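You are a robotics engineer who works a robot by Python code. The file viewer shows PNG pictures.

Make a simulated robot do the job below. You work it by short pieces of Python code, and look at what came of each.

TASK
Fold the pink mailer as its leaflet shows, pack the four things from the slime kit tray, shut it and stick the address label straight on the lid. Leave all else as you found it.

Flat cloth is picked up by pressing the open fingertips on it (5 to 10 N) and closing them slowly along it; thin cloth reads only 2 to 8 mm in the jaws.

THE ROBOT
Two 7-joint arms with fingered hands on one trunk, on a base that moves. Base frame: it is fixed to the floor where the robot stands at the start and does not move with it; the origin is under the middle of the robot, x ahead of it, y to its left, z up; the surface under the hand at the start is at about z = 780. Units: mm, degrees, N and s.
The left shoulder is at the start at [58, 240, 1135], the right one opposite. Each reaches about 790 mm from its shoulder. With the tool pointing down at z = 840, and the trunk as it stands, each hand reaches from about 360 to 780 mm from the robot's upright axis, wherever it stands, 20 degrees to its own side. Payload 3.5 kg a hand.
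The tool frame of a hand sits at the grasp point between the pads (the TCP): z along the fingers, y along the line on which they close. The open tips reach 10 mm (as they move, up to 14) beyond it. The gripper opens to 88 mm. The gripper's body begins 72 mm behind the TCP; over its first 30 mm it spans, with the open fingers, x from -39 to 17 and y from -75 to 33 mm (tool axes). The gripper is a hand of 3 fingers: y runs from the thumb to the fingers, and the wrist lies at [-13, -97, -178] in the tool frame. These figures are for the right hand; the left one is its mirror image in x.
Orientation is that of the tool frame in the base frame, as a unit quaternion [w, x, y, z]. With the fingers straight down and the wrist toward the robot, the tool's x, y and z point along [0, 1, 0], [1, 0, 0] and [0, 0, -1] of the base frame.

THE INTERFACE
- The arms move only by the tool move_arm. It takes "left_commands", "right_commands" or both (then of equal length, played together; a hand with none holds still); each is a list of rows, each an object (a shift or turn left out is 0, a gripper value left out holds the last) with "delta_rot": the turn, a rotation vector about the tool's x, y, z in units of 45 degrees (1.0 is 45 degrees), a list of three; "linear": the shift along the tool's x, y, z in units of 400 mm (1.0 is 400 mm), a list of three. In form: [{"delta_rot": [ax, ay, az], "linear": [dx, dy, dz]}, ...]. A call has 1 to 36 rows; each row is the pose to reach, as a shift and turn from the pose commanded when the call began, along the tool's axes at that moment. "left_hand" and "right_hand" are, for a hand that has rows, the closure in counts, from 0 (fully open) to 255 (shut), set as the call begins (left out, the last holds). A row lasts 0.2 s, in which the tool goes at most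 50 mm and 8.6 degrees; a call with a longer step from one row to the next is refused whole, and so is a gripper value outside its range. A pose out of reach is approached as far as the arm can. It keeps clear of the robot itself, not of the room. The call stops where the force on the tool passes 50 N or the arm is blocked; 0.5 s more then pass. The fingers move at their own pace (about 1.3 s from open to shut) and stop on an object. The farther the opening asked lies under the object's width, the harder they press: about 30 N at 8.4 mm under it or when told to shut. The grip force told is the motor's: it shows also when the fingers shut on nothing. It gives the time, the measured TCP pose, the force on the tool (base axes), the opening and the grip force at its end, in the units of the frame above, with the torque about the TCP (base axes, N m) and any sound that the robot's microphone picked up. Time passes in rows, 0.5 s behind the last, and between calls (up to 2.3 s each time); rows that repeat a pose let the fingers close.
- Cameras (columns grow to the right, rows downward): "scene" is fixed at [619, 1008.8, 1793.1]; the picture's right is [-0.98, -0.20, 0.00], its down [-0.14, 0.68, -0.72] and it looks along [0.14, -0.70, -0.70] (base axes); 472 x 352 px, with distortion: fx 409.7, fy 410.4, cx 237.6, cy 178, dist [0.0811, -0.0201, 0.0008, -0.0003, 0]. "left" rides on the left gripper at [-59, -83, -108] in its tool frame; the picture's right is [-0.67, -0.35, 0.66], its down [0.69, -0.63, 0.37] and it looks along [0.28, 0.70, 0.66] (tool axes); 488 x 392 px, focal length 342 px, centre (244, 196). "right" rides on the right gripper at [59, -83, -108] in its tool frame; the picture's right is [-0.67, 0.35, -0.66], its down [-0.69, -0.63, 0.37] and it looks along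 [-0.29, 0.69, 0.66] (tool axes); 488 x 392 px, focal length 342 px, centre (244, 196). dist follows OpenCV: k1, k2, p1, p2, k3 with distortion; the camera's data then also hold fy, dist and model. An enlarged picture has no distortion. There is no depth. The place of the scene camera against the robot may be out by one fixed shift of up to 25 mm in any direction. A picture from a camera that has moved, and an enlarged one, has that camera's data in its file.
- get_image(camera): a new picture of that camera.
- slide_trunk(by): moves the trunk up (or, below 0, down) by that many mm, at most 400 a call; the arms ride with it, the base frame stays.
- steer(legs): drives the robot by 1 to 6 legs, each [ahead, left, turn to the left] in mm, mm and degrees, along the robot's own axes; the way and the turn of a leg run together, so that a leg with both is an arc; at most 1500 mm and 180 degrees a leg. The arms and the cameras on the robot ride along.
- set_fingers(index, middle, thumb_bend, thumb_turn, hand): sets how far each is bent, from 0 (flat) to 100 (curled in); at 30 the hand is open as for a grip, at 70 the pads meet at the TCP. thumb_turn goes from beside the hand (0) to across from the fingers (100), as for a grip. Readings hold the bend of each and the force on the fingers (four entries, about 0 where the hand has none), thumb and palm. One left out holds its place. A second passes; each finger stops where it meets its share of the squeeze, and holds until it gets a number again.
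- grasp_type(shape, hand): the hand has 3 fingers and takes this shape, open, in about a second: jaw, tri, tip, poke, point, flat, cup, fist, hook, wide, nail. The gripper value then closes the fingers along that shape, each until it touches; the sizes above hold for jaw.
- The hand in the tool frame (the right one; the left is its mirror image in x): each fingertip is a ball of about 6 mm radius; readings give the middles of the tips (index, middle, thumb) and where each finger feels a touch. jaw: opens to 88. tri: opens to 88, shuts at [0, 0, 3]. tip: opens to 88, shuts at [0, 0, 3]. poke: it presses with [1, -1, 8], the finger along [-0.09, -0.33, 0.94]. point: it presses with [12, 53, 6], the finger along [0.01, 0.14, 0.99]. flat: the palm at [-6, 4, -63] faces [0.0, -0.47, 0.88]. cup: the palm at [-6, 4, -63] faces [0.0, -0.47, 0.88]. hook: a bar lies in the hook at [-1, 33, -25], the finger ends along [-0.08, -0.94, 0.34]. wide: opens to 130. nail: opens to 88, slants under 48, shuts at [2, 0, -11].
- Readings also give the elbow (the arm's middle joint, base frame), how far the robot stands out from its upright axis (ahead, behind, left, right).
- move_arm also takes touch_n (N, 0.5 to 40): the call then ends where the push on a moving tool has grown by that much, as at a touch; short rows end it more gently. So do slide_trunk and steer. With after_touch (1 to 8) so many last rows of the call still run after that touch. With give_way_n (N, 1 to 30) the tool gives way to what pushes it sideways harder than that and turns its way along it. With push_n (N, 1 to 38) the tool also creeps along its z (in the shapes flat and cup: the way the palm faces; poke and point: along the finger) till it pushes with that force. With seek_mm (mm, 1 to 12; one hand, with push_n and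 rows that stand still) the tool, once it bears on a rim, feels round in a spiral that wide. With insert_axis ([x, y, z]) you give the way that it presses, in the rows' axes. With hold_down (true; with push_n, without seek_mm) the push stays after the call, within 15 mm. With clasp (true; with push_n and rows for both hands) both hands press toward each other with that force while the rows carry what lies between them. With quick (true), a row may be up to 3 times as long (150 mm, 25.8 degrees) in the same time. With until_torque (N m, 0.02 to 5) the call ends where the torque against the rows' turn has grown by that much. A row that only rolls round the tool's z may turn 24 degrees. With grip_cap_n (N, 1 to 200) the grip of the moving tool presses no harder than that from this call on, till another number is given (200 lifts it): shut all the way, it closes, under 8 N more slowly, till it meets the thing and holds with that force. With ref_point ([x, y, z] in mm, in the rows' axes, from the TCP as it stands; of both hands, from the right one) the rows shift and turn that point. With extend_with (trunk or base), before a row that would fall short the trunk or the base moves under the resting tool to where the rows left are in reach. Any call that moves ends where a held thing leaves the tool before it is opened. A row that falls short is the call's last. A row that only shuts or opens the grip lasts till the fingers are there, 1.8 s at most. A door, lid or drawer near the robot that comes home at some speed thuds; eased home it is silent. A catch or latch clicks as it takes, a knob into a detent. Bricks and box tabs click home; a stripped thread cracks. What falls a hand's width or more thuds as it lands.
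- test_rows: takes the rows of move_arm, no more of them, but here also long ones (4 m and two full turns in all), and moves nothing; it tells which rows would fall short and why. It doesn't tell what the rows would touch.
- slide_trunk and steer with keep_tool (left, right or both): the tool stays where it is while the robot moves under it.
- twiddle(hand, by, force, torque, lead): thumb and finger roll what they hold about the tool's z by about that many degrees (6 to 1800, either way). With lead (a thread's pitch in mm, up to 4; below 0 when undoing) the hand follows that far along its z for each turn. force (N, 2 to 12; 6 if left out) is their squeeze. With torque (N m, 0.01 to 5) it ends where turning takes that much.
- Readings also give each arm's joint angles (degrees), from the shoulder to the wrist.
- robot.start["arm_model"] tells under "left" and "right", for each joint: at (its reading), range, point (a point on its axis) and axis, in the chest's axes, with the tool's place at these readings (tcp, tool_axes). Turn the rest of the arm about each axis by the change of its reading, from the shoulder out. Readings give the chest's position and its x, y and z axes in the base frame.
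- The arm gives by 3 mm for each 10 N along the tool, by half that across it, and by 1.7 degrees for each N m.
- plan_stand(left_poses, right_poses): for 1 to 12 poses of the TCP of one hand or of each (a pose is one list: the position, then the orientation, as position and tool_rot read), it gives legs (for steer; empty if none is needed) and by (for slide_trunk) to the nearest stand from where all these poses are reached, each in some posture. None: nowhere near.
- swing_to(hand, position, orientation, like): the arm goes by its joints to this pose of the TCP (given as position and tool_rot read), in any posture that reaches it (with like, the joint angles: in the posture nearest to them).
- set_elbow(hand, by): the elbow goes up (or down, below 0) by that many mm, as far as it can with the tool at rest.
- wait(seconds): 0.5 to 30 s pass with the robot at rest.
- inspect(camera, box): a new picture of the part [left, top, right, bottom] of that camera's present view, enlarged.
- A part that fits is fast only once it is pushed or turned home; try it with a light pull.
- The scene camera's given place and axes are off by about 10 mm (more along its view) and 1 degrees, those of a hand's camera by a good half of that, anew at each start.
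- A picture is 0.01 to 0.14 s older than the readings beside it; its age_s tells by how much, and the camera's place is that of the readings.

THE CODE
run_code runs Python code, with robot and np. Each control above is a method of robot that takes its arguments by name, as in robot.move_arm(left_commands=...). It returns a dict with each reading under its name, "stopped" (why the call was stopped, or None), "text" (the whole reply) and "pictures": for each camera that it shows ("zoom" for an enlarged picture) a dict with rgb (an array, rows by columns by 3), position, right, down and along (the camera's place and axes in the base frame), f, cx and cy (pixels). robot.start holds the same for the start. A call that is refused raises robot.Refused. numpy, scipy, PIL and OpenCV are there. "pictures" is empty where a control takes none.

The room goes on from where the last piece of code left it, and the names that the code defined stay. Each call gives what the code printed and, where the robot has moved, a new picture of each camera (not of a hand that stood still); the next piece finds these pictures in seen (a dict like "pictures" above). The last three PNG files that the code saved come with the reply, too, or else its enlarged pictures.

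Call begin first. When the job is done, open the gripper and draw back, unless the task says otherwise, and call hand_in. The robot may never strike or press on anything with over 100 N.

Request:
begin()

```text
The code runs in /workdir/runs/start0.
time: 0.0
left_position: [461.4, 470.9, 1076.5]
left_tool_rot: [-0.001, 0.707, 0.707, -0.001]
left_contact_force: [0.1, 0.8, -0.6]
left_torque: [0.0, -0.04, -0.02]
left_gripper_width: 87.5
left_gripper_force: 0.1
left_shape: jaw
left_bend: [30.0, 30.0, 30.0, 97.0]
left_finger forces: [0.1, 0.1, 0.0, 0.1, 0.0, 0.0]
left_fingertips: [[-4.9, 49.5, 2.1], [8.9, 49.7, 2.9], [-0.3, -51.1, 0.3]]
left_joint angles: [10.5, 90.5, 20.9, 103.9, 111.7, -90.9, 44.3]
left_elbow: [103.6, 538.6, 1147.0]
right_position: [471.3, -264.3, 970.1]
right_tool_rot: [0.0, 0.707, 0.707, -0.001]
right_contact_force: [-0.4, 0.8, 0.4]
right_torque: [0.0, -0.02, 0.03]
right_gripper_width: 87.6
right_gripper_force: 0.1
right_shape: jaw
right_bend: [30.0, 30.0, 30.0, 97.0]
right_finger forces: [0.1, 0.0, 0.0, 0.1, 0.0, 0.0]
right_fingertips: [[5.1, 49.1, 2.1], [-9.2, 50.3, 2.8], [0.1, -49.7, 1.3]]
right_joint angles: [35.8, 25.5, 6.9, 128.4, 94.9, -160.3, 89.3]
right_elbow: [233.2, -353.3, 909.4]
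trunk travel left (down, up): [-218.0, 237.0]
robot x, y, heading: [-0.2, 1.9, 0.1]
stands out: [535.0, 230.0, 599.0, 415.0]
chest position: [17.0, 0.7, 1140.2]
chest axes: [[0.9885, -0.0001, -0.1512], [0.0, 1.0, -0.0009], [0.1512, 0.0009, 0.9885]]
at 0 s; pictures: scene, right, left
```

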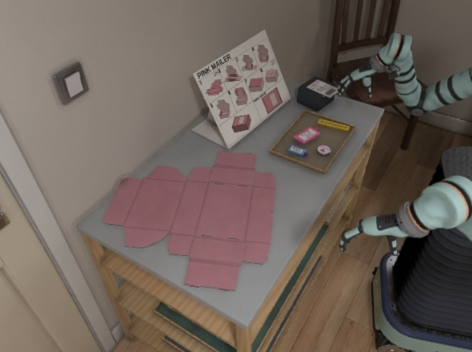

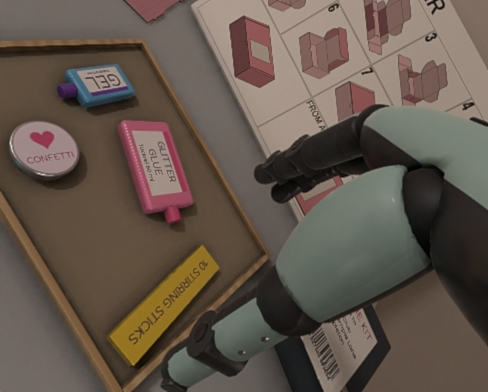

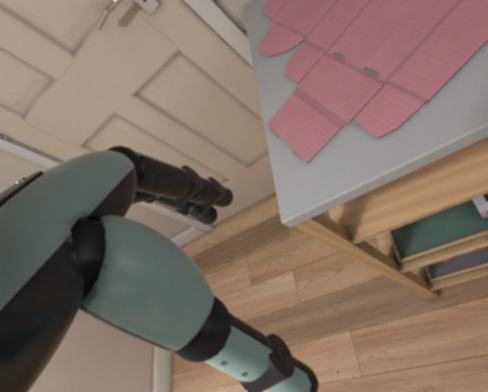

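```python
import numpy as np
from PIL import Image
print(robot.start.keys())
for c,p in robot.start['pictures'].items():
    print(c,{k:(v if k!='rgb' else v.shape) for k,v in p.items()})
print(robot.start['arm_model'])
r=robot.inspect(camera='scene',box=[185,25,300,150])
r=robot.inspect(camera='scene',box=[90,140,290,300])
r=robot.inspect(camera='scene',box=[260,65,370,180])
print(r['text'])
```

```text
dict_keys(['stopped', 'text', 'time', 'left_position', 'left_tool_rot', 'left_contact_force', 'left_torque', 'left_gripper_width', 'left_gripper_force', 'left_shape', 'left_bend', 'left_finger forces', 'left_fingertips', 'left_joint angles', 'left_elbow', 'right_position', 'right_tool_rot', 'right_contact_force', 'right_torque', 'right_gripper_width', 'right_gripper_force', 'right_shape', 'right_bend', 'right_finger forces', 'right_fingertips', 'right_joint angles', 'right_elbow', 'trunk travel left (down, up)', 'robot x, y, heading', 'stands out', 'chest position', 'chest axes', 'pictures', 'arm_model'])
scene {'position': array([ 619. , 1008.8, 1793.1]), 'right': array([-0.98  , -0.1988,  0.    ]), 'down': array([-0.1386,  0.6833, -0.7169]), 'along': array([ 0.1425, -0.7025, -0.6972]), 'f': 409.7, 'cx': 237.6, 'cy': 178.0, 'fy': 410.4, 'dist': array([ 0.0811, -0.0201,  0.0008, -0.0003,  0.    ]), 'model': 'radial', 'age_s': 0.106, 'rgb': (352, 472, 3)}
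right {'position': array([ 388.6, -206.1, 1076.8]), 'right': array([ 0.3479, -0.6693,  0.6564]), 'down': array([-0.63  , -0.6855, -0.3651]), 'along': array([ 0.6944, -0.2864, -0.6602]), 'f': 342.4, 'cx': 244.0, 'cy': 196.0, 'age_s': 0.039, 'rgb': (392, 488, 3)}
left {'position': array([ 377.4,  413.4, 1184.4]), 'right': array([-0.3486, -0.6697, -0.6558]), 'down': array([-0.6302,  0.6854, -0.3649]), 'along': array([ 0.6938,  0.2861, -0.6609]), 'f': 342.4, 'cx': 244.0, 'cy': 196.0, 'age_s': 0.049, 'rgb': (392, 488, 3)}
{'left': {'at': [10.52, 90.5, 20.93, 103.92, 111.74, -90.94, 44.34], 'range': [[-66.0, 170.0], [-23.0, 147.0], [-147.0, 147.0], [2.0, 144.0], [-164.0, 164.0], [-164.0, 164.0], [-172.0, 172.0]], 'point': [[37.0, 172.0, 1.0], [40.6, 239.3, 1.4], [45.3, 329.5, 2.7], [81.0, 538.5, 20.6], [163.1, 539.5, 70.2], [321.9, 482.9, 167.0], [361.4, 483.0, 128.7]], 'axis': [[0.0009, -0.9551, -0.2964], [0.9828, -0.054, 0.1768], [-0.0523, -0.9985, -0.0143], [0.5167, -0.0148, -0.856], [-0.8169, 0.2909, -0.4981], [-0.7805, -0.6193, -0.0858], [-0.7168, -0.0009, 0.6973]], 'slides': [False, False, False, False, False, False, False], 'tcp': [444.8, 470.5, 6.1], 'tool_axes': [[-0.0001, 1.0, 0.0012], [0.9883, -0.0001, 0.1528], [0.1528, 0.0012, -0.9883]]}, 'right': {'at': [35.78, 25.55, 6.92, 128.4, 94.93, -160.26, 89.26], 'range': [[-66.0, 170.0], [-23.0, 147.0], [-147.0, 147.0], [2.0, 144.0], [-164.0, 164.0], [-164.0, 164.0], [-172.0, 172.0]], 'point': [[37.0, -174.0, 0.7], [48.7, -240.3, 4.3], [101.1, -274.2, -61.0], [246.3, -351.6, -195.9], [297.6, -333.2, -116.9], [348.5, -278.5, 62.5], [387.9, -278.5, 24.2]], 'axis': [[-0.0006, -0.9556, 0.2947], [-0.8099, -0.1724, -0.5607], [0.5803, -0.3753, -0.7228], [-0.1828, -0.9249, 0.3335], [0.2616, 0.2813, 0.9233], [0.9621, -0.0113, 0.2726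], [0.7173, 0.0001, -0.6968]], 'slides': [False, False, False, False, False, False, False], 'tcp': [471.5, -265.8, -98.3], 'tool_axes': [[0.0, 1.0, 0.0002], [0.9882, 0.0, 0.1535], [0.1535, 0.0002, -0.9881]]}}
3.07 times; it has an f, cx and cy of its own
at 0 s; pictures: 002_zoom.png, 003_zoom.png, 004_zoom.png
```

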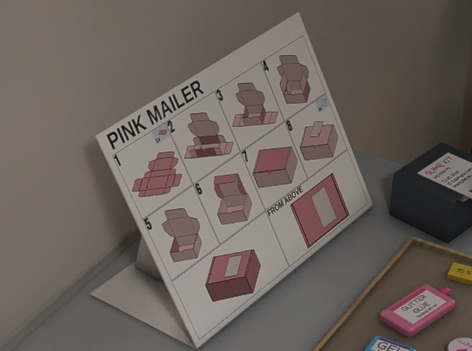

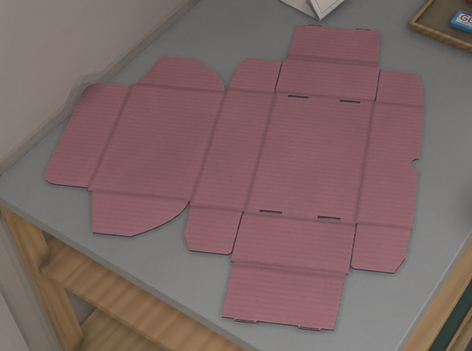

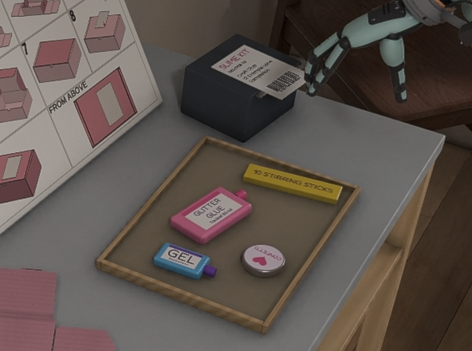

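```python
def zoom(cam,box,name=None,scale=1):
    r=robot.inspect(camera=cam,box=box)
    p=r['pictures']['zoom']
    if name:
        im=Image.fromarray(p['rgb'])
        if scale!=1: im=im.resize((int(im.width*scale),int(im.height*scale)),Image.LANCZOS)
        im.save(name)
    return p
zoom('scene',[195,50,255,110],'a.png',2)
zoom('scene',[228,35,288,95],'b.png',2)
zoom('scene',[215,80,295,145],'c.png',2)
```

```text
at 0 s; pictures: a.png, b.png, c.png
```

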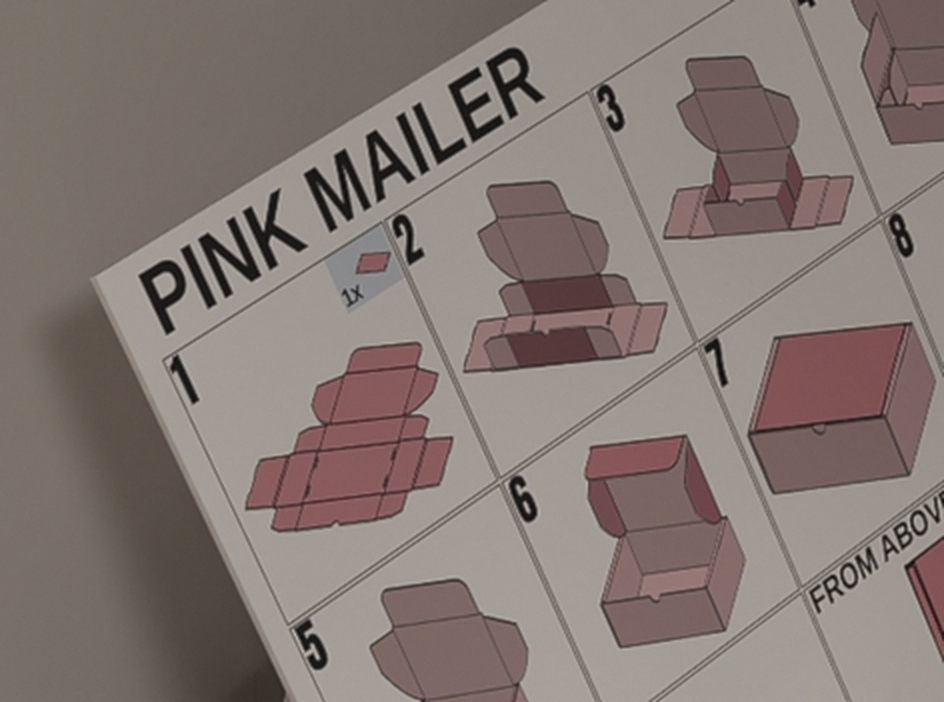

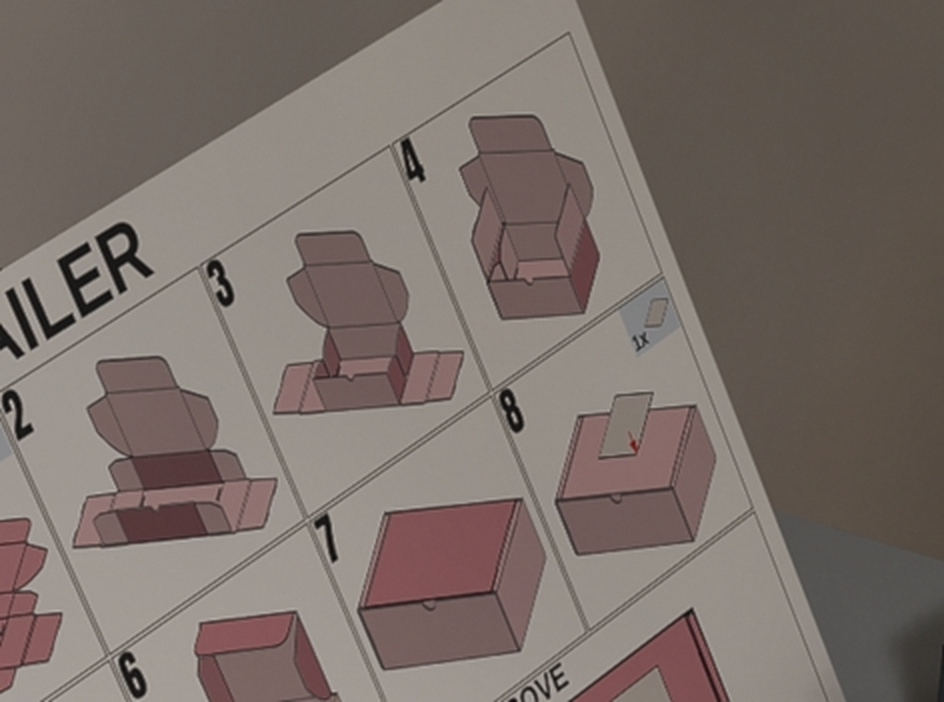

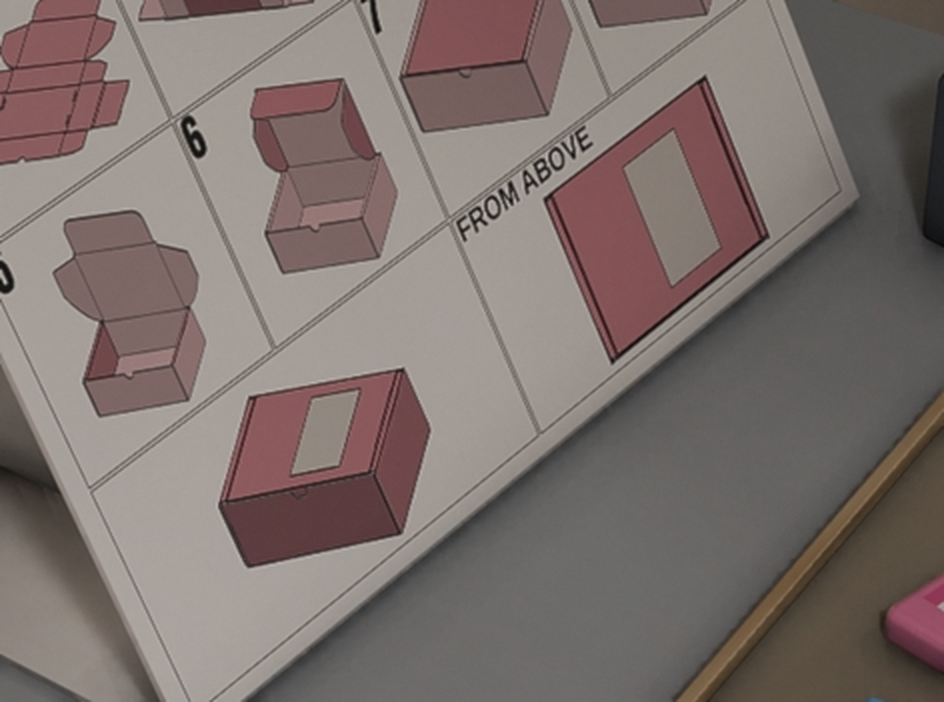

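```python
import cv2
from scipy.spatial.transform import Rotation as Rot
np.set_printoptions(precision=1,suppress=True,linewidth=160)
def proj(p,P):
    P=np.atleast_2d(np.array(P,float))
    d=P-np.array(p['position'])
    x=d@np.array(p['right']);y=d@np.array(p['down']);z=d@np.array(p['along'])
    x=x/z;y=y/z
    if p.get('dist') is not None:
        k1,k2,p1,p2,k3=p['dist'];r2=x*x+y*y;s=1+k1*r2+k2*r2**2+k3*r2**3
        x,y=x*s+2*p1*x*y+p2*(r2+2*x*x), y*s+p1*(r2+2*y*y)+2*p2*x*y
    return np.stack([p['f']*x+p['cx'],p.get('fy',p['f'])*y+p['cy']],1)
def ray(p,uv):
    x=(uv[0]-p['cx'])/p['f'];y=(uv[1]-p['cy'])/p.get('fy',p['f'])
    if p.get('dist') is not None:
        q=cv2.undistortPoints(np.array([[[x,y]]]),np.eye(3),np.array(p['dist']));x,y=q[0,0]
    d=np.array(p['along'])+x*np.array(p['right'])+y*np.array(p['down'])
    return np.array(p['position'],float),d/np.linalg.norm(d)
def onz(p,uv,z=780):
    o,d=ray(p,uv);return o+d*(z-o[2])/d[2]
def ortho(p,x0,x1,y0,y1,z=780,s=2,name=None,grid=50):
    # picture: up = +x, left = +y
    xs=np.arange(x1,x0,-1/s);ys=np.arange(y1,y0,-1/s)
    X,Y=np.meshgrid(xs,ys,indexing='ij')
    P=np.stack([X.ravel(),Y.ravel(),np.full(X.size,z)],1)
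    uv=proj(p,P).reshape(X.shape+(2,)).astype(np.float32)
    im=cv2.remap(np.ascontiguousarray(p['rgb']),uv[...,0],uv[...,1],cv2.INTER_CUBIC)
    if grid:
        for x in range(int(np.ceil(x0/grid))*grid,int(x1),grid):
            r=int((x1-x)*s);cv2.line(im,(0,r),(12,r),(255,255,0),1);cv2.putText(im,str(x),(14,r+4),0,0.4,(255,255,0),1)
            for y in range(int(np.ceil(y0/grid))*grid,int(y1),grid):
                c=int((y1-y)*s);cv2.drawMarker(im,(c,r),(0,255,255),cv2.MARKER_CROSS,5,1)
        for y in range(int(np.ceil(y0/grid))*grid,int(y1),grid):
            c=int((y1-y)*s);cv2.line(im,(c,0),(c,12),(255,255,0),1);cv2.putText(im,str(y),(c-12,24),0,0.4,(255,255,0),1)
    if name: Image.fromarray(im).save(name)
    return im
p=zoom('scene',[70,110,330,330])
print({k:v for k,v in p.items() if k!='rgb'},p['rgb'].shape)
ortho(robot.start['pictures']['scene'],380,1150,-550,550,s=1,name='a.png')
p=zoom('scene',[95,145,285,295])
ortho(p,480,1100,-100,480,s=1.6,name='b.png')
```

```text
{'position': array([ 619. , 1008.8, 1793.1]), 'right': array([-1. , -0.2,  0. ]), 'down': array([-0.1,  0.7, -0.7]), 'along': array([ 0.1, -0.7, -0.7]), 'f': 660.2, 'cx': 295.0, 'cy': 109.0, 'age_s': 0.106} (351, 472, 3)
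at 0 s; pictures: a.png, b.png
```

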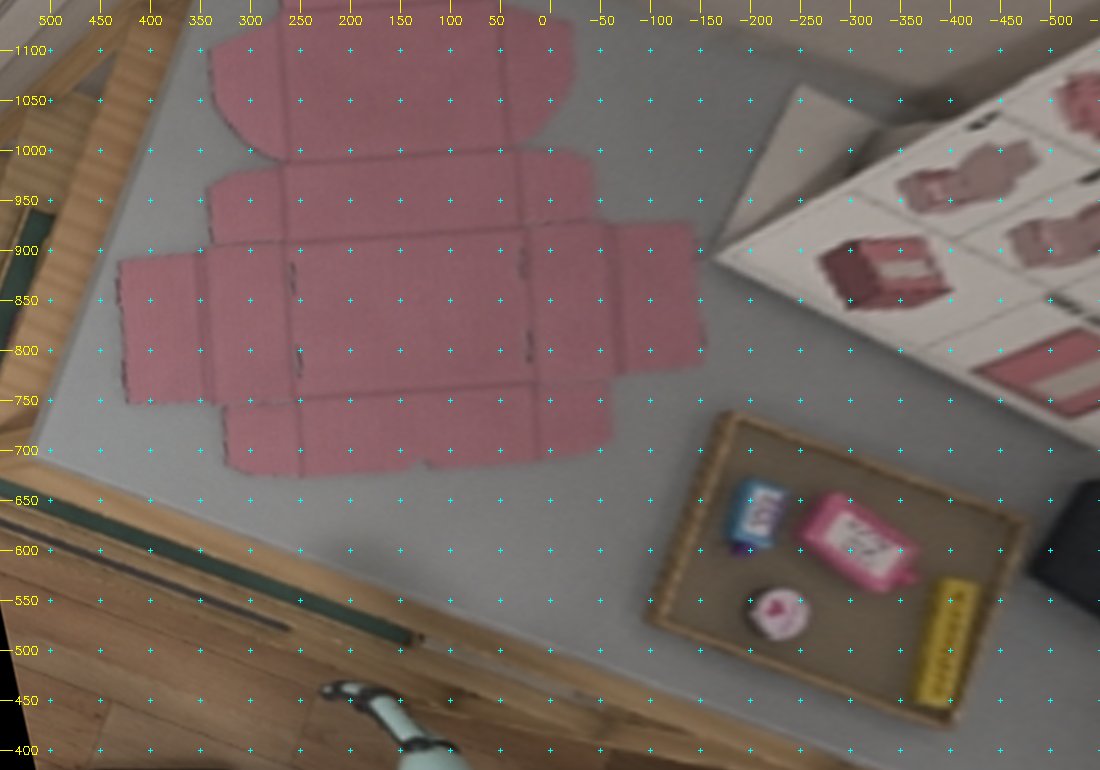

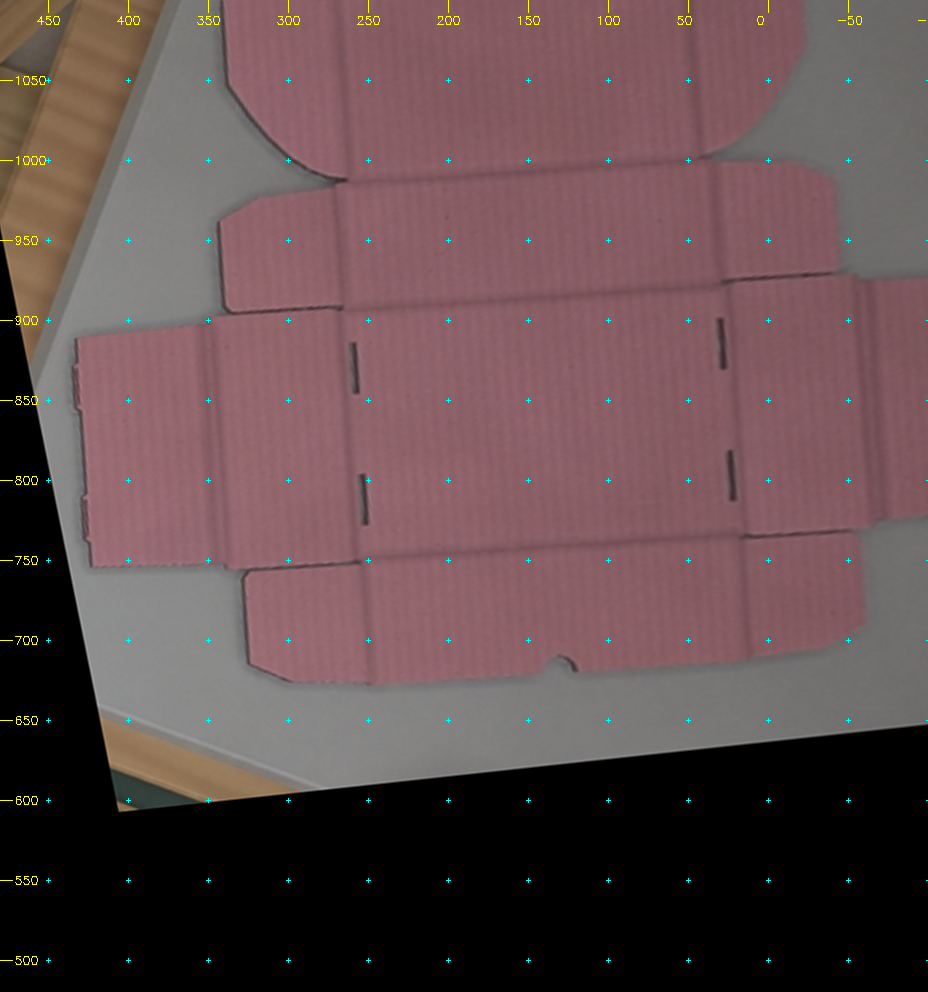

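```python
ortho(robot.start['pictures']['scene'],200,1400,-750,650,s=0.75,name='a.png',grid=100)
Image.fromarray(robot.start['pictures']['scene']['rgb']).resize((1180,880),Image.LANCZOS).save('b.png')
zoom('scene',[290,70,345,115],'c.png',2)
```

```text
at 0 s; pictures: a.png, b.png, c.png
```

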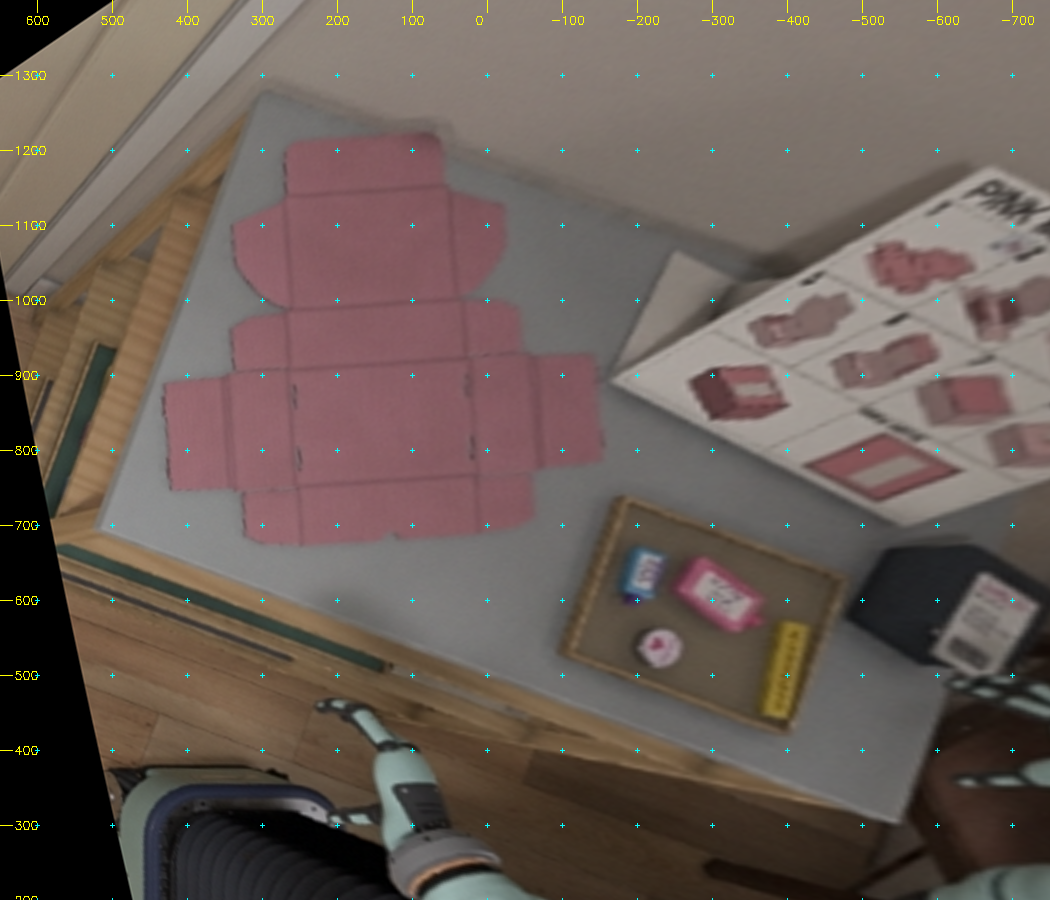

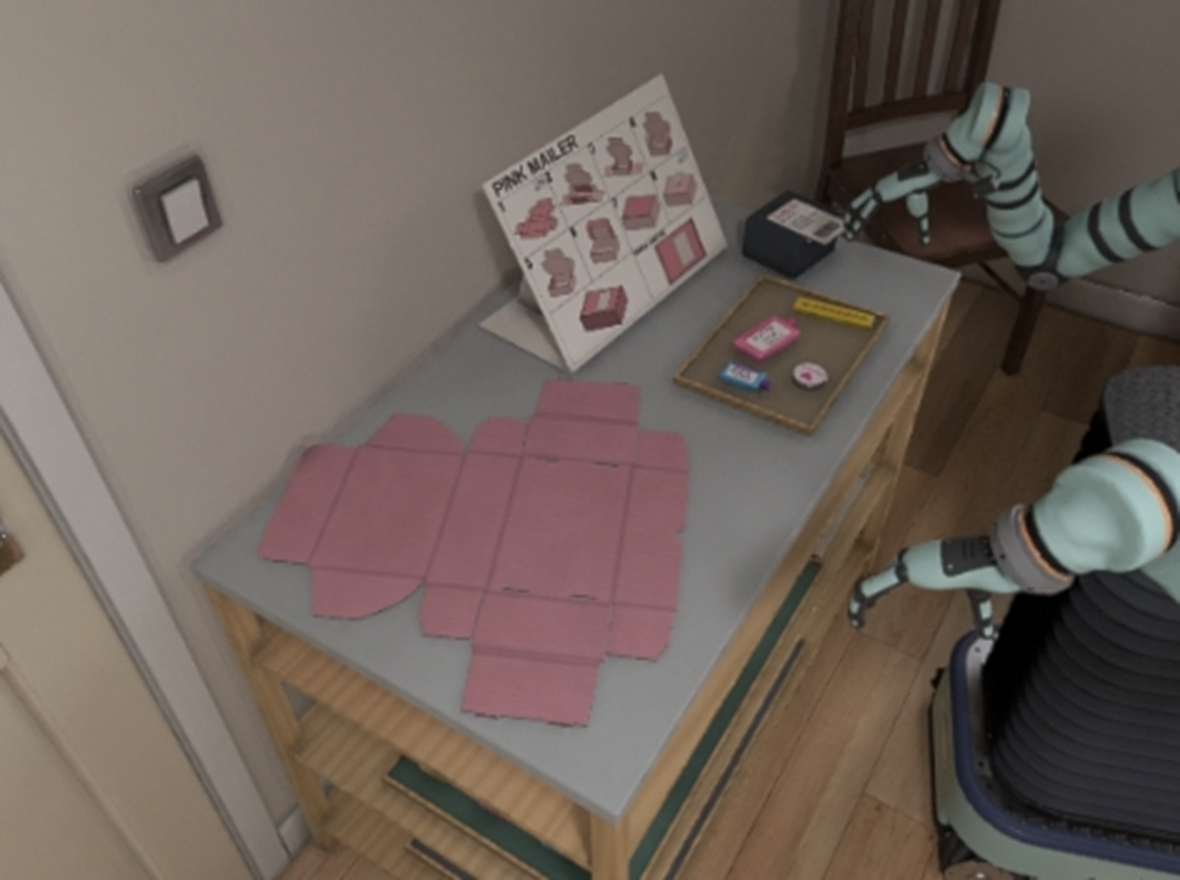

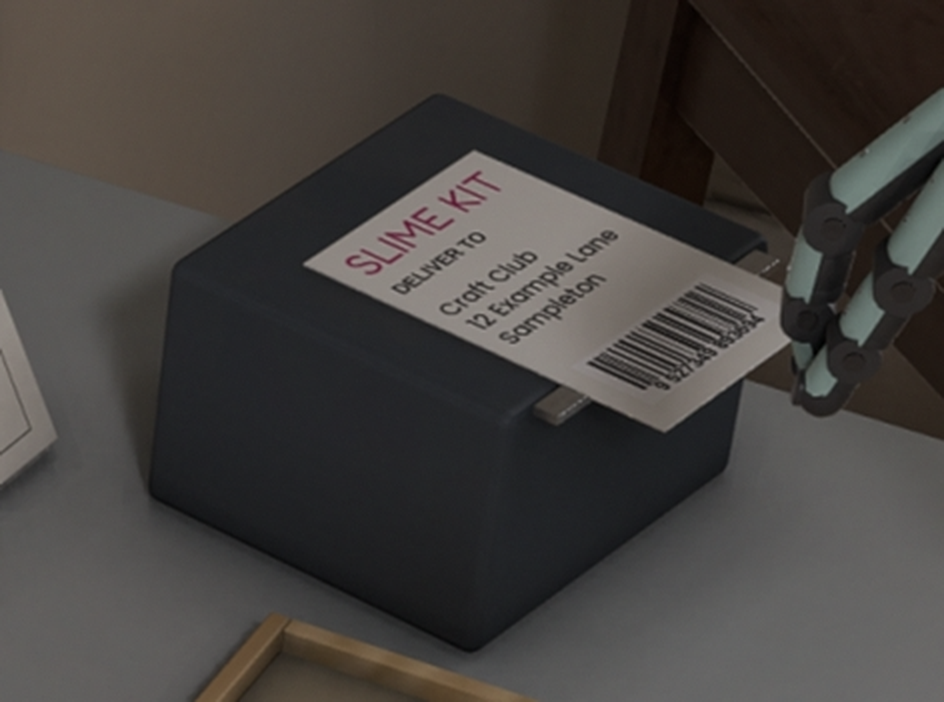

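```python
src='''
import numpy as np, cv2
from PIL import Image
from scipy.spatial.transform import Rotation as Rot, Slerp
S={'last':robot.start,'cmd':{}}
def q2R(q): return Rot.from_quat([q[1],q[2],q[3],q[0]]).as_matrix()
def R2q(R):
    q=Rot.from_matrix(R).as_quat(); return [float(q[3]),float(q[0]),float(q[1]),float(q[2])]
def meas(h,r=None):
    r=r or S['last']; return np.array(r[h+'_position'],float),q2R(r[h+'_tool_rot'])
def sync(h=None):
    for k in ([h] if h else ['left','right']): S['cmd'][k]=meas(k)
def upd(r,resync=False):
    S['last']=r
    if resync: sync()
    return r
def Rz(a): return Rot.from_euler('z',a,degrees=True).as_matrix()
def Rax(ax,a):
    ax=np.array(ax,float); return Rot.from_rotvec(ax/np.linalg.norm(ax)*np.radians(a)).as_matrix()
RD=np.array([[0,1,0],[1,0,0],[0,0,-1.]])
def ang(Ra,Rb): return np.degrees(Rot.from_matrix(Ra.T@Rb).magnitude())
def lerp(a,b,t):
    rv=Rot.from_matrix(a[1].T@b[1]).as_rotvec()
    return a[0]+(b[0]-a[0])*t, a[1]@Rot.from_rotvec(rv*t).as_matrix()
def nsteps(a,b,mm,deg): return max(1,int(np.ceil(max(np.linalg.norm(b[0]-a[0])/mm,ang(a[1],b[1])/deg)-1e-6)))
def rowof(c,p):
    return {'linear':[float(v) for v in c[1].T@(p[0]-c[0])/400],'delta_rot':[float(v) for v in Rot.from_matrix(c[1].T@p[1]).as_rotvec()/(np.pi/4)]}
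def brief(r,hs=('left','right')):
    s='t=%.1f stop=%s'%(r['time'],r['stopped'])
    for h in hs:
        s+='\\n  %s p=%s F=%s w=%.1f gf=%.1f ff=%s'%(h[0],np.array(r[h+'_position']),np.array(r[h+'_contact_force']),r[h+'_gripper_width'],r[h+'_gripper_force'],r[h+'_finger forces'])
    known=[k for k in r if k not in robot.start and k not in('pictures',)]
    for k in known: s+='\\n  %s: %s'%(k,r[k])
    extra=[l for l in r['text'].split('\\n') if l and l.split(':')[0] not in r and not l.startswith('at ')]
    if extra: s+='\\n  | '+' | '.join(extra)
    return s
def plan(paths,mm=40,deg=7):
    hs=list(paths); n=len(paths[hs[0]]); cur={h:S['cmd'][h] for h in hs}; out={h:[] for h in hs}
    for i in range(n):
        tg={h:(np.array(paths[h][i][0],float),paths[h][i][1]) for h in hs}
        k=max(nsteps(cur[h],tg[h],mm,deg) for h in hs)
        for h in hs:
            out[h]+=[lerp(cur[h],tg[h],(j+1)/k) for j in range(k)]; cur[h]=tg[h]
    return out
def go(left=None,right=None,mm=40,deg=7,hold=0,quiet=False,lh=None,rh=None,**kw):
    paths={}
    for h,p in (('left',left),('right',right)):
        if p is not None: paths[h]=[p] if isinstance(p,tuple) else p
    out=plan(paths,mm,deg); hs=list(out)
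    for h in hs: out[h]+=[out[h][-1]]*hold
    N=len(out[hs[0]])
    for i in range(0,N,36):
        a=dict(kw)
        for h in hs: a[h+'_commands']=[rowof(S['cmd'][h],p) for p in out[h][i:i+36]]
        if lh is not None: a['left_hand']=lh
        if rh is not None: a['right_hand']=rh
        r=upd(robot.move_arm(**a))
        bad=False
        for h in hs:
            tgt=out[h][i:i+36][-1]; m=meas(h); e=np.linalg.norm(m[0]-tgt[0]); ea=ang(m[1],tgt[1])
            F=np.linalg.norm(r[h+'_contact_force'])
            if r['stopped'] or 'push_n' in kw or 'give_way_n' in kw or e>3+0.35*F or ea>3:
                S['cmd'][h]=m; bad=bad or bool(r['stopped']) or not('push_n' in kw or 'give_way_n' in kw)
                if not quiet: print('  [%s off target by %.1f mm %.1f deg]'%(h,e,ea))
            else: S['cmd'][h]=tgt
        if bad: break
    if not quiet or r['stopped']: print(brief(r,hs))
    return r
def test(left=None,right=None):
    a={}
    for h,p in (('left',left),('right',right)):
        if p is not None:
            p=[p] if isinstance(p,tuple) else p
            a[h+'_commands']=[rowof(S['cmd'][h],(np.array(q[0],float),q[1])) for q in p]
    r=robot.test_rows(**a); print(r['text']); return r
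def tips(h):
    p,R=meas(h); return p+np.array(S['last'][h+'_fingertips'])@R.T
def save(p,name,scale=1):
    im=Image.fromarray(p['rgb'] if isinstance(p,dict) else p)
    if scale!=1: im=im.resize((int(im.width*scale),int(im.height*scale)),Image.LANCZOS)
    im.save(name)
def img(cam): return robot.get_image(camera=cam)['pictures'][cam]
sync()
'''
open('helpers.py','w').write(src); exec(src)
sc=robot.start['pictures']['scene']
for uv in [(935,700),(960,640),(935,810),(960,835),(1100,875)]:
    print(uv,[onz(sc,np.array(uv)/2.5,z) for z in (50,150,250,300)])
for uv in [(195,570),(620,815),(960,272),(720,205)]:
    print('table',onz(sc,np.array(uv)/2.5,780))
for h in ('left','right'): print(h,tips(h),proj(sc,tips(h))*2.5)
zoom('scene',[330,150,472,352],'a.png',2)
```

```text
(935, 700) [array([ 192.6, -189.9,   50. ]), array([ 217.1, -121.1,  150. ]), array([241.6, -52.4, 250. ]), array([253.8, -18. , 300. ])]
(960, 640) [array([ 138.2, -342. ,   50. ]), array([ 165.8, -264.5,  150. ]), array([ 193.4, -187. ,  250. ]), array([ 207.2, -148.3,  300. ])]
(935, 810) [array([202.3,  36. ,  50. ]), array([226.2,  91.8, 150. ]), array([250.1, 147.6, 250. ]), array([262.1, 175.5, 300. ])]
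(960, 835) [array([162.6,  72.9,  50. ]), array([188.8, 126.6, 150. ]), array([215. , 180.2, 250. ]), array([228.1, 207.1, 300. ])]
(1100, 875) [array([-58.5,  92.3,  50. ]), array([-19.6, 144.9, 150. ]), array([ 19.2, 197.5, 250. ]), array([ 38.7, 223.8, 300. ])]
table [1269.1  305.3  780. ]
table [691.7 515.8 780. ]
table [ 302.1 -546.5  780. ]
table [ 723.7 -683.6  780. ]
left [[ 510.9  466.  1074.3]
 [ 511.1  479.8 1073.5]
 [ 410.3  470.6 1076.3]] [[848.5 635.2]
 [847.8 649.3]
 [975.4 659.8]]
right [[ 520.4 -259.2  967.9]
 [ 521.6 -273.5  967.2]
 [ 421.6 -264.2  968.9]] [[841.6 259.3]
 [841.  253.9]
 [914.4 264.2]]
at 0 s; pictures: a.png
```

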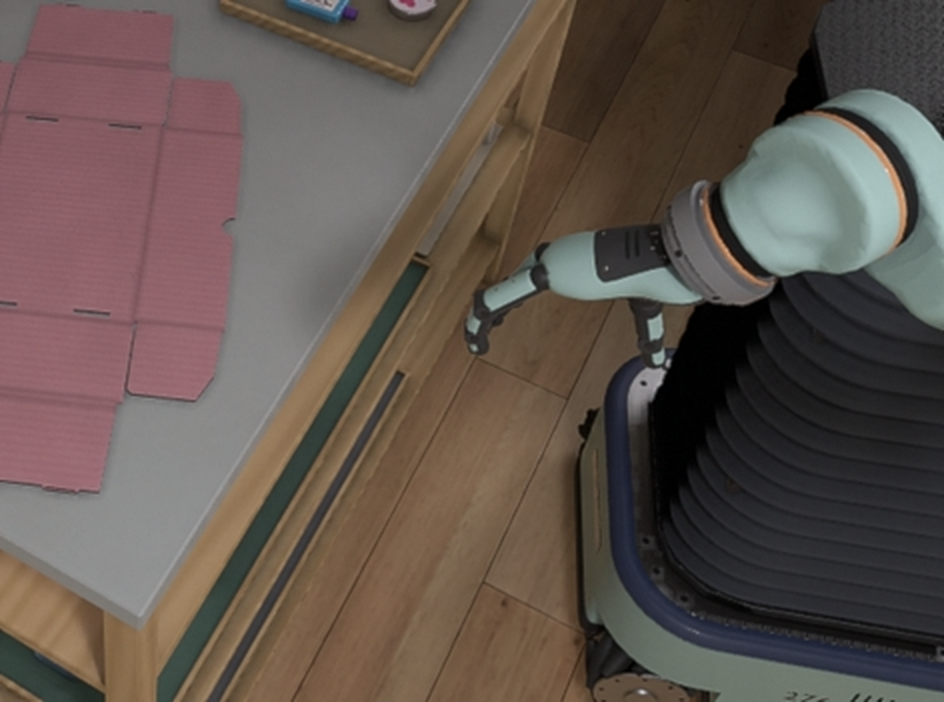

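```python
CAL=[]
def calshot(tag=''):
    r=S['last']; CAL.append((tag,{h:(meas(h),tips(h)) for h in('left','right')}))
r=go(left=([450,260,1000],RD),right=([450,-260,1000],RD))
print(r['left_joint angles'],r['left_elbow'],r['right_joint angles'],r['right_elbow'],r['stands out'])
```

```text
t=2.3 stop=None
  l p=[ 449.5  261.3 1000.3] F=[ 0.9 -0.3  0.5] w=87.6 gf=0.1 ff=[0.0, 0.0, 0.0, 0.1, 0.1, 0.0]
  r p=[ 449.1 -261.2 1001.3] F=[ 0.7 -0.6 -0.7] w=87.7 gf=0.0 ff=[0.0, 0.0, 0.0, 0.0, 0.0, 0.0]
  left joints allow a turn about the tool's z of: [120.0, -50.0]
  right joints allow a turn about the tool's z of: [40.0, -110.0]
[49.1, 80.1, -27.0, 133.7, 92.9, -100.6, 93.3] [201.8, 510.9, 1122.5] [38.4, 46.6, -1.2, 132.9, 105.5, -148.4, 101.2] [232.3, -436.6, 976.1] [514.0, 230.0, 580.0, 511.0]
at 2 s; pictures: scene, right, left
```

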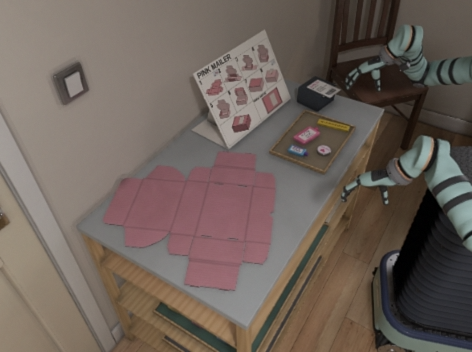

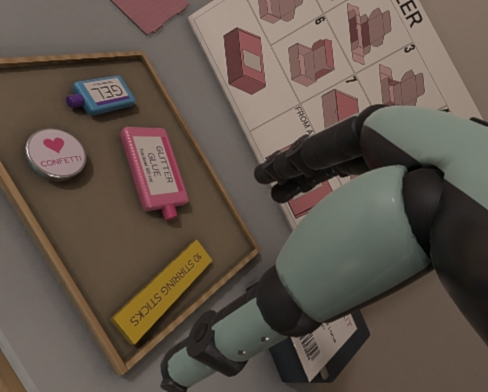

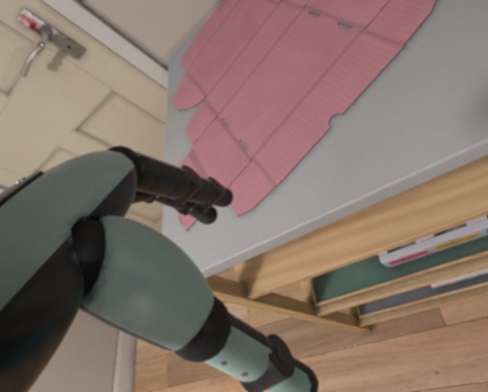

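```python
r=upd(robot.steer(legs=[[0,430,0],[0,0,-20],[240,0,0]]),True)
print(brief(r)); print(r['robot x, y, heading'],r['stands out'])
```

```text
t=7.3 stop=None
  l p=[737.6 432.8 999.2] F=[ 0.1 -0.9 -0.2] w=87.6 gf=0.0 ff=[0.0, 0.1, 0.0, 0.0, 0.0, 0.1]
  r p=[ 557.2  -58.6 1001. ] F=[0.2 0.2 0.7] w=87.7 gf=0.0 ff=[0.0, 0.0, 0.1, 0.0, 0.0, 0.0]
[225.4, 342.9, -20.4] [516.0, 253.0, 581.0, 513.0]
at 7 s; pictures: scene, right, left
```

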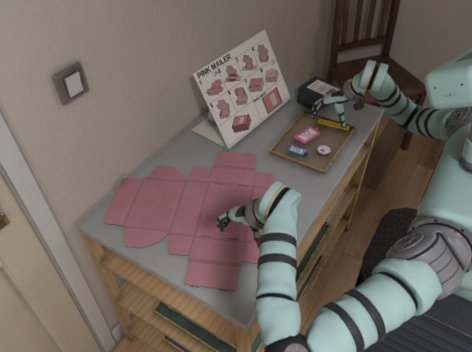

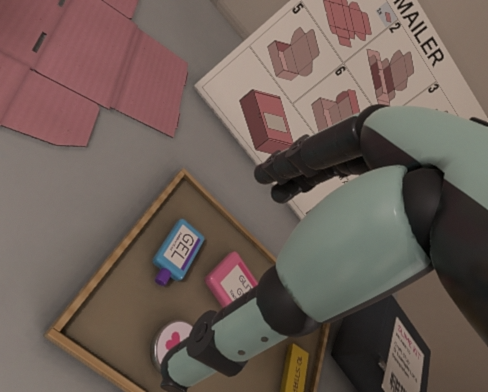

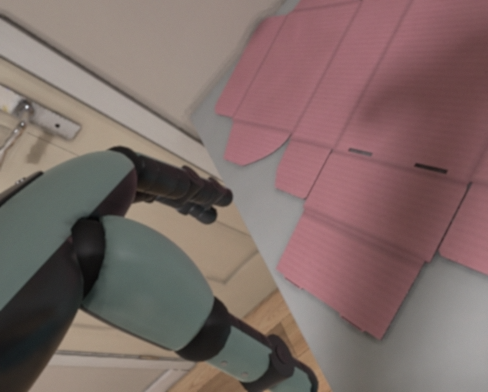

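```python
src2='''
WO=np.array([225.,343.,0.]); WR=Rz(-20)
def toW(p): return WR.T@(np.array(p,float)-WO)
def toB(p): return WR@np.array(p,float)+WO
def meas(h,r=None):
    r=r or S['last']; return toW(r[h+'_position']),WR.T@q2R(r[h+'_tool_rot'])
def force(h,r=None):
    r=r or S['last']; return WR.T@np.array(r[h+'_contact_force'])
def picW(p):
    q=dict(p); q['position']=toW(p['position'])
    for k in('right','down','along'): q[k]=WR.T@np.array(p[k])
    return q
CAMFIX={}
def fixcam(cam,q):
    if cam in CAMFIX:
        rv,t=CAMFIX[cam]; M=np.stack([q['right'],q['down'],q['along']],1)
        q['position']=q['position']+M@t; M=M@Rot.from_rotvec(rv).as_matrix()
        q['right'],q['down'],q['along']=M[:,0],M[:,1],M[:,2]
    return q
def img(cam,fix=True):
    q=picW(robot.get_image(camera=cam)['pictures'][cam]); return fixcam(cam,q) if fix else q
def zoom(cam,box,name=None,scale=1,fix=True):
    p=picW(robot.inspect(camera=cam,box=[int(v) for v in box])['pictures']['zoom'])
    if fix: p=fixcam(cam,p)
    if name: save(p,name,scale)
    return p
def brief(r,hs=('left','right')):
    s='t=%.1f stop=%s'%(r['time'],r['stopped'])
    for h in hs:
        s+='\\n  %s p=%s F=%s w=%.1f gf=%.1f ff=%s'%(h[0],meas(h,r)[0],force(h,r),r[h+'_gripper_width'],r[h+'_gripper_force'],r[h+'_finger forces'])
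    known=[k for k in r if k not in robot.start and k not in('pictures',) and 'joints allow' not in k]
    for k in known: s+='\\n  %s: %s'%(k,r[k])
    extra=[l for l in r['text'].split('\\n') if l and l.split(':')[0] not in r and not l.startswith('at ')]
    if extra: s+='\\n  | '+' | '.join(extra)
    return s
def swing(h,p,R,like=None):
    a=dict(hand=h,position=[float(v) for v in toB(p)],orientation=R2q(WR@R))
    if like is not None: a['like']=like
    r=upd(robot.swing_to(**a)); sync(h); print(brief(r,[h])); return r
def shape(h,s):
    r=upd(robot.grasp_type(shape=s,hand=h)); return r
def fing(h,**k):
    r=upd(robot.set_fingers(hand=h,**k)); return r
sync()
'''
open('helpers.py','a').write(src2); exec(src2)
print(meas('left'),meas('right'))
zoom('left',[260,180,488,360],'a.png',2)
zoom('right',[0,0,220,170],'b.png',2)
zoom('left',[200,0,400,210],'c.png',2)
```

```text
(array([451. , 259.7, 999.2]), array([[ 0.,  1.,  0.],
       [ 1., -0.,  0.],
       [ 0.,  0., -1.]])) (array([ 449.5, -263.8, 1001. ]), array([[ 0.,  1., -0.],
       [ 1., -0., -0.],
       [-0., -0., -1.]]))
at 7 s; pictures: a.png, b.png, c.png
```

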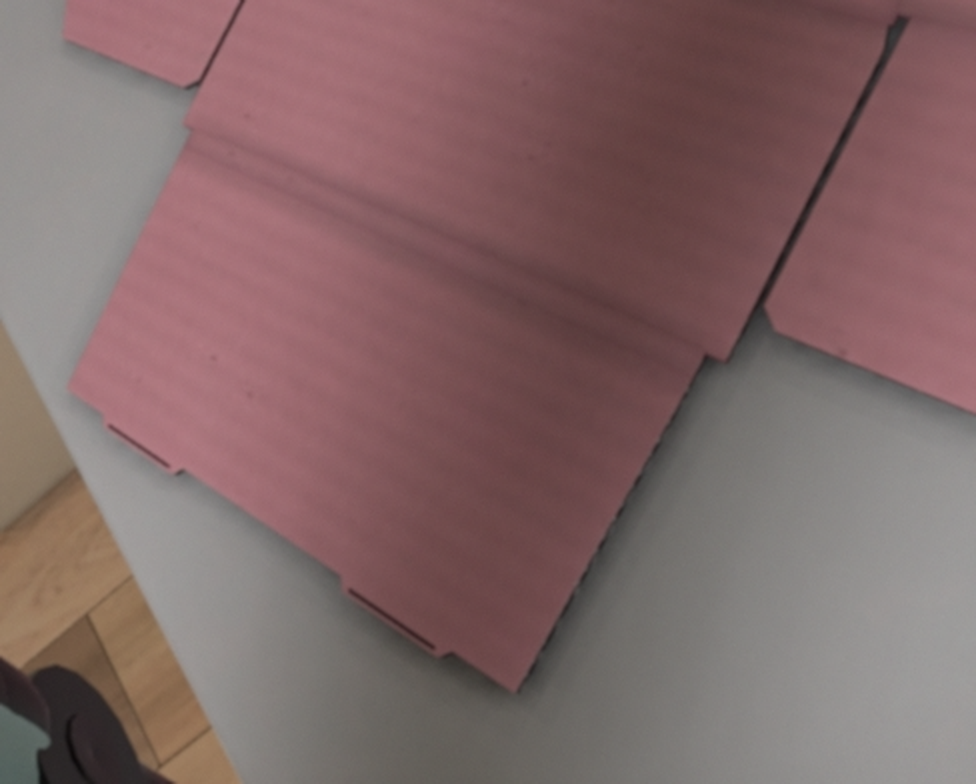

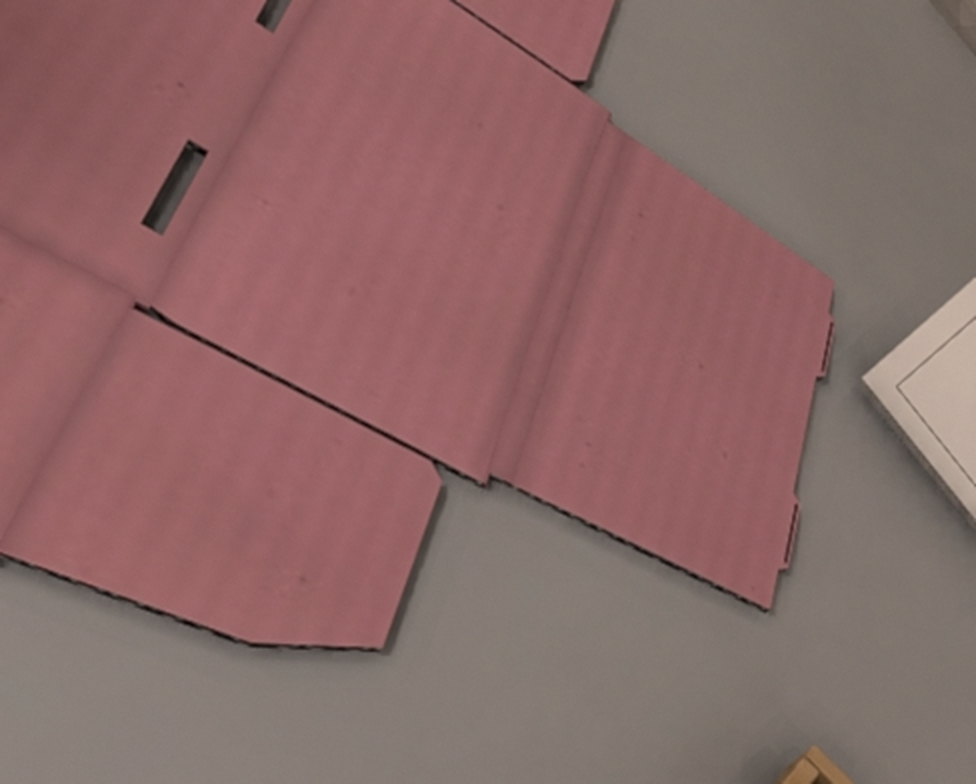

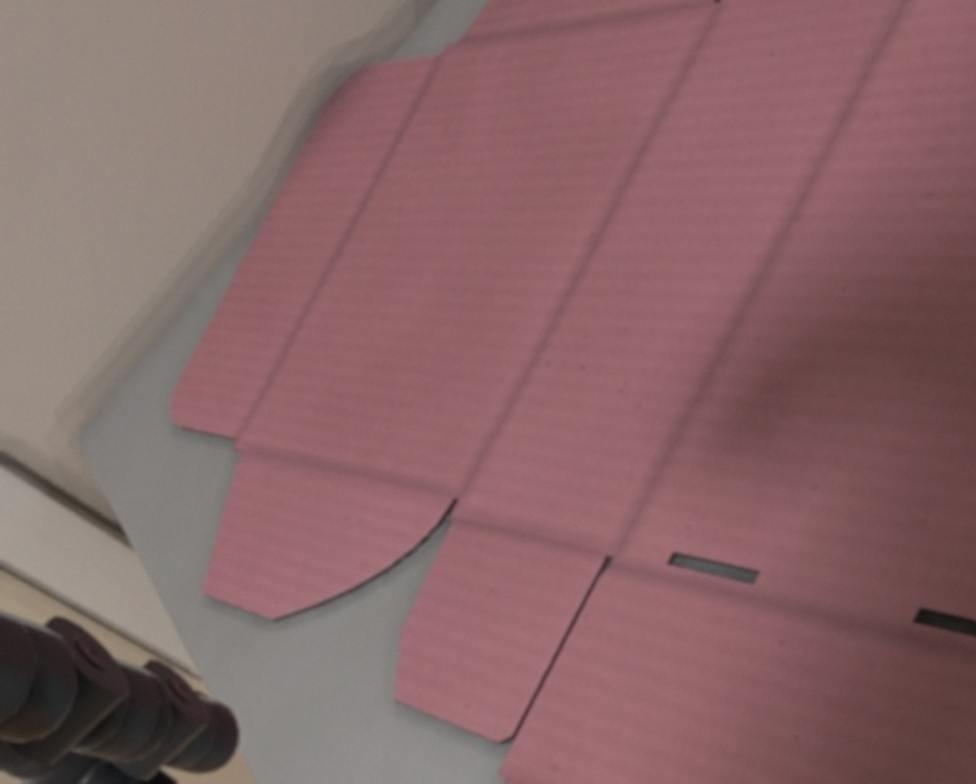

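```python
src3='''
SZ={'left':(488,392),'right':(488,392),'scene':(472,352)}
def hi(cam,n=2,fix=True):
    W_,H_=SZ[cam]; ps=[]
    for j in range(n):
        for i in range(n):
            ps.append(zoom(cam,[W_*i//n,H_*j//n,W_*(i+1)//n,H_*(j+1)//n],fix=fix))
    f=ps[0]['f']; cx=ps[0]['cx']; cy=ps[0]['cy']
    out=np.zeros((H_*n,W_*n,3),np.uint8)
    for p in ps:
        s=f/p['f']; M=np.array([[s,0,cx-s*p['cx']],[0,s,cy-s*p['cy']]])
        w=cv2.warpAffine(p['rgb'],M,(W_*n,H_*n),flags=cv2.INTER_LINEAR,borderMode=cv2.BORDER_REPLICATE)
        m=cv2.warpAffine(np.ones(p['rgb'].shape[:2],np.uint8),M,(W_*n,H_*n),flags=cv2.INTER_NEAREST)>0
        out[m]=w[m]
    q=dict(ps[0]); q['rgb']=out; return q
def RY(yaw,pitch=0,roll=0):
    # tool down, fingers toward +x; pitch>0 tips the tool z forward; yaw about vertical; roll about forward axis
    return Rz(yaw)@Rax([1,0,0],roll)@Rax([0,1,0],-pitch)@RD
'''
open('helpers.py','a').write(src3); exec(src3)
V=[]
def grab(hs=('left','right')):
    for h in hs: V.append((h,hi(h,2,fix=False),meas(h)))
grab()
poses=[(([480,130,1020],RY(0)),([480,-130,1020],RY(0))),
       (([520,200,980],RY(-35)),([500,-200,980],RY(35))),
       (([600,250,1000],RY(-70,-10)),([560,-230,1000],RY(70,-10))),
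       (([560,110,980],RY(0,-25)),([560,-110,980],RY(0,-25))),
       (([470,110,900],RY(0,10)),([470,-110,900],RY(0,10))),]
for l,r_ in poses:
    r=go(left=l,right=r_,hold=2); grab()
ims=[cv2.resize(v[1]['rgb'],(366,294)) for v in V]
save(np.vstack([np.hstack(ims[i:i+4]) for i in range(0,12,4)]),'a.png')
save(V[3][1],'b.png');save(V[2][1],'c.png')
```

```text
[right off target by 3.9 mm 0.2 deg]
t=8.9 stop=None
  l p=[ 479.7  128.7 1020.5] F=[ 0.3 -0.3 -0.1] w=87.6 gf=0.0 ff=[0.0, 0.1, 0.1, 0.0, 0.0, 0.0]
  r p=[ 476.1 -129.6 1019.8] F=[0.3 0.3 0.7] w=87.7 gf=0.0 ff=[0.0, 0.0, 0.0, 0.0, 0.0, 0.0]
  left_mean force: [0.04, 0.02, 0.01]
  right_mean force: [0.16, 0.41, 0.21]
t=10.6 stop=None
  l p=[519.  200.5 981.2] F=[-0.2  0.2  0.4] w=87.6 gf=0.1 ff=[0.0, 0.1, 0.0, 0.0, 0.2, 0.0]
  r p=[ 499.9 -199.9  980.6] F=[-0.4  0.3 -0.3] w=87.7 gf=0.0 ff=[0.1, 0.0, 0.0, 0.1, 0.0, 0.0]
  left_mean force: [0.25, 0.48, -0.19]
  right_mean force: [-0.15, -0.33, 0.15]
t=12.4 stop=None
  l p=[ 597.6  249.  1001. ] F=[-0.   0.9 -0.6] w=87.6 gf=0.1 ff=[0.1, 0.0, 0.0, 0.0, 0.1, 0.1]
  r p=[ 560.7 -229.9 1001.2] F=[0.2 0.3 0.5] w=87.7 gf=0.1 ff=[0.1, 0.0, 0.0, 0.0, 0.0, 0.0]
  left_mean force: [0.34, -0.01, -0.3]
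  right_mean force: [0.07, -0.1, 0.09]
  [left off target by 3.9 mm 0.2 deg]
t=16.0 stop=None
  l p=[556.7 109.  981.9] F=[-0.7 -0.1 -0.8] w=87.6 gf=0.0 ff=[0.0, 0.1, 0.0, 0.0, 0.0, 0.0]
  r p=[ 560.1 -110.5  981.1] F=[-0.8  0.7 -0.2] w=87.7 gf=0.1 ff=[0.1, 0.0, 0.1, 0.0, 0.0, 0.0]
  left_mean force: [0.26, 0.13, 0.12]
  right_mean force: [0.0, 0.26, 0.08]
  [right off target by 3.3 mm 0.3 deg]
t=17.7 stop=None
  l p=[470.6 109.6 899.5] F=[-0.1 -0.3  0.6] w=88.0 gf=0.1 ff=[0.0, 0.0, 0.0, 0.0, 0.1, 0.0]
  r p=[ 473.  -110.9  901.2] F=[ 0.1 -0.5 -0.2] w=87.7 gf=0.0 ff=[0.1, 0.0, 0.1, 0.1, 0.0, 0.0]
  left_mean force: [-0.09, 0.09, -0.2]
  right_mean force: [-0.12, -0.82, 0.12]
at 18 s; pictures: scene, right, left, a.png, b.png, c.png
```

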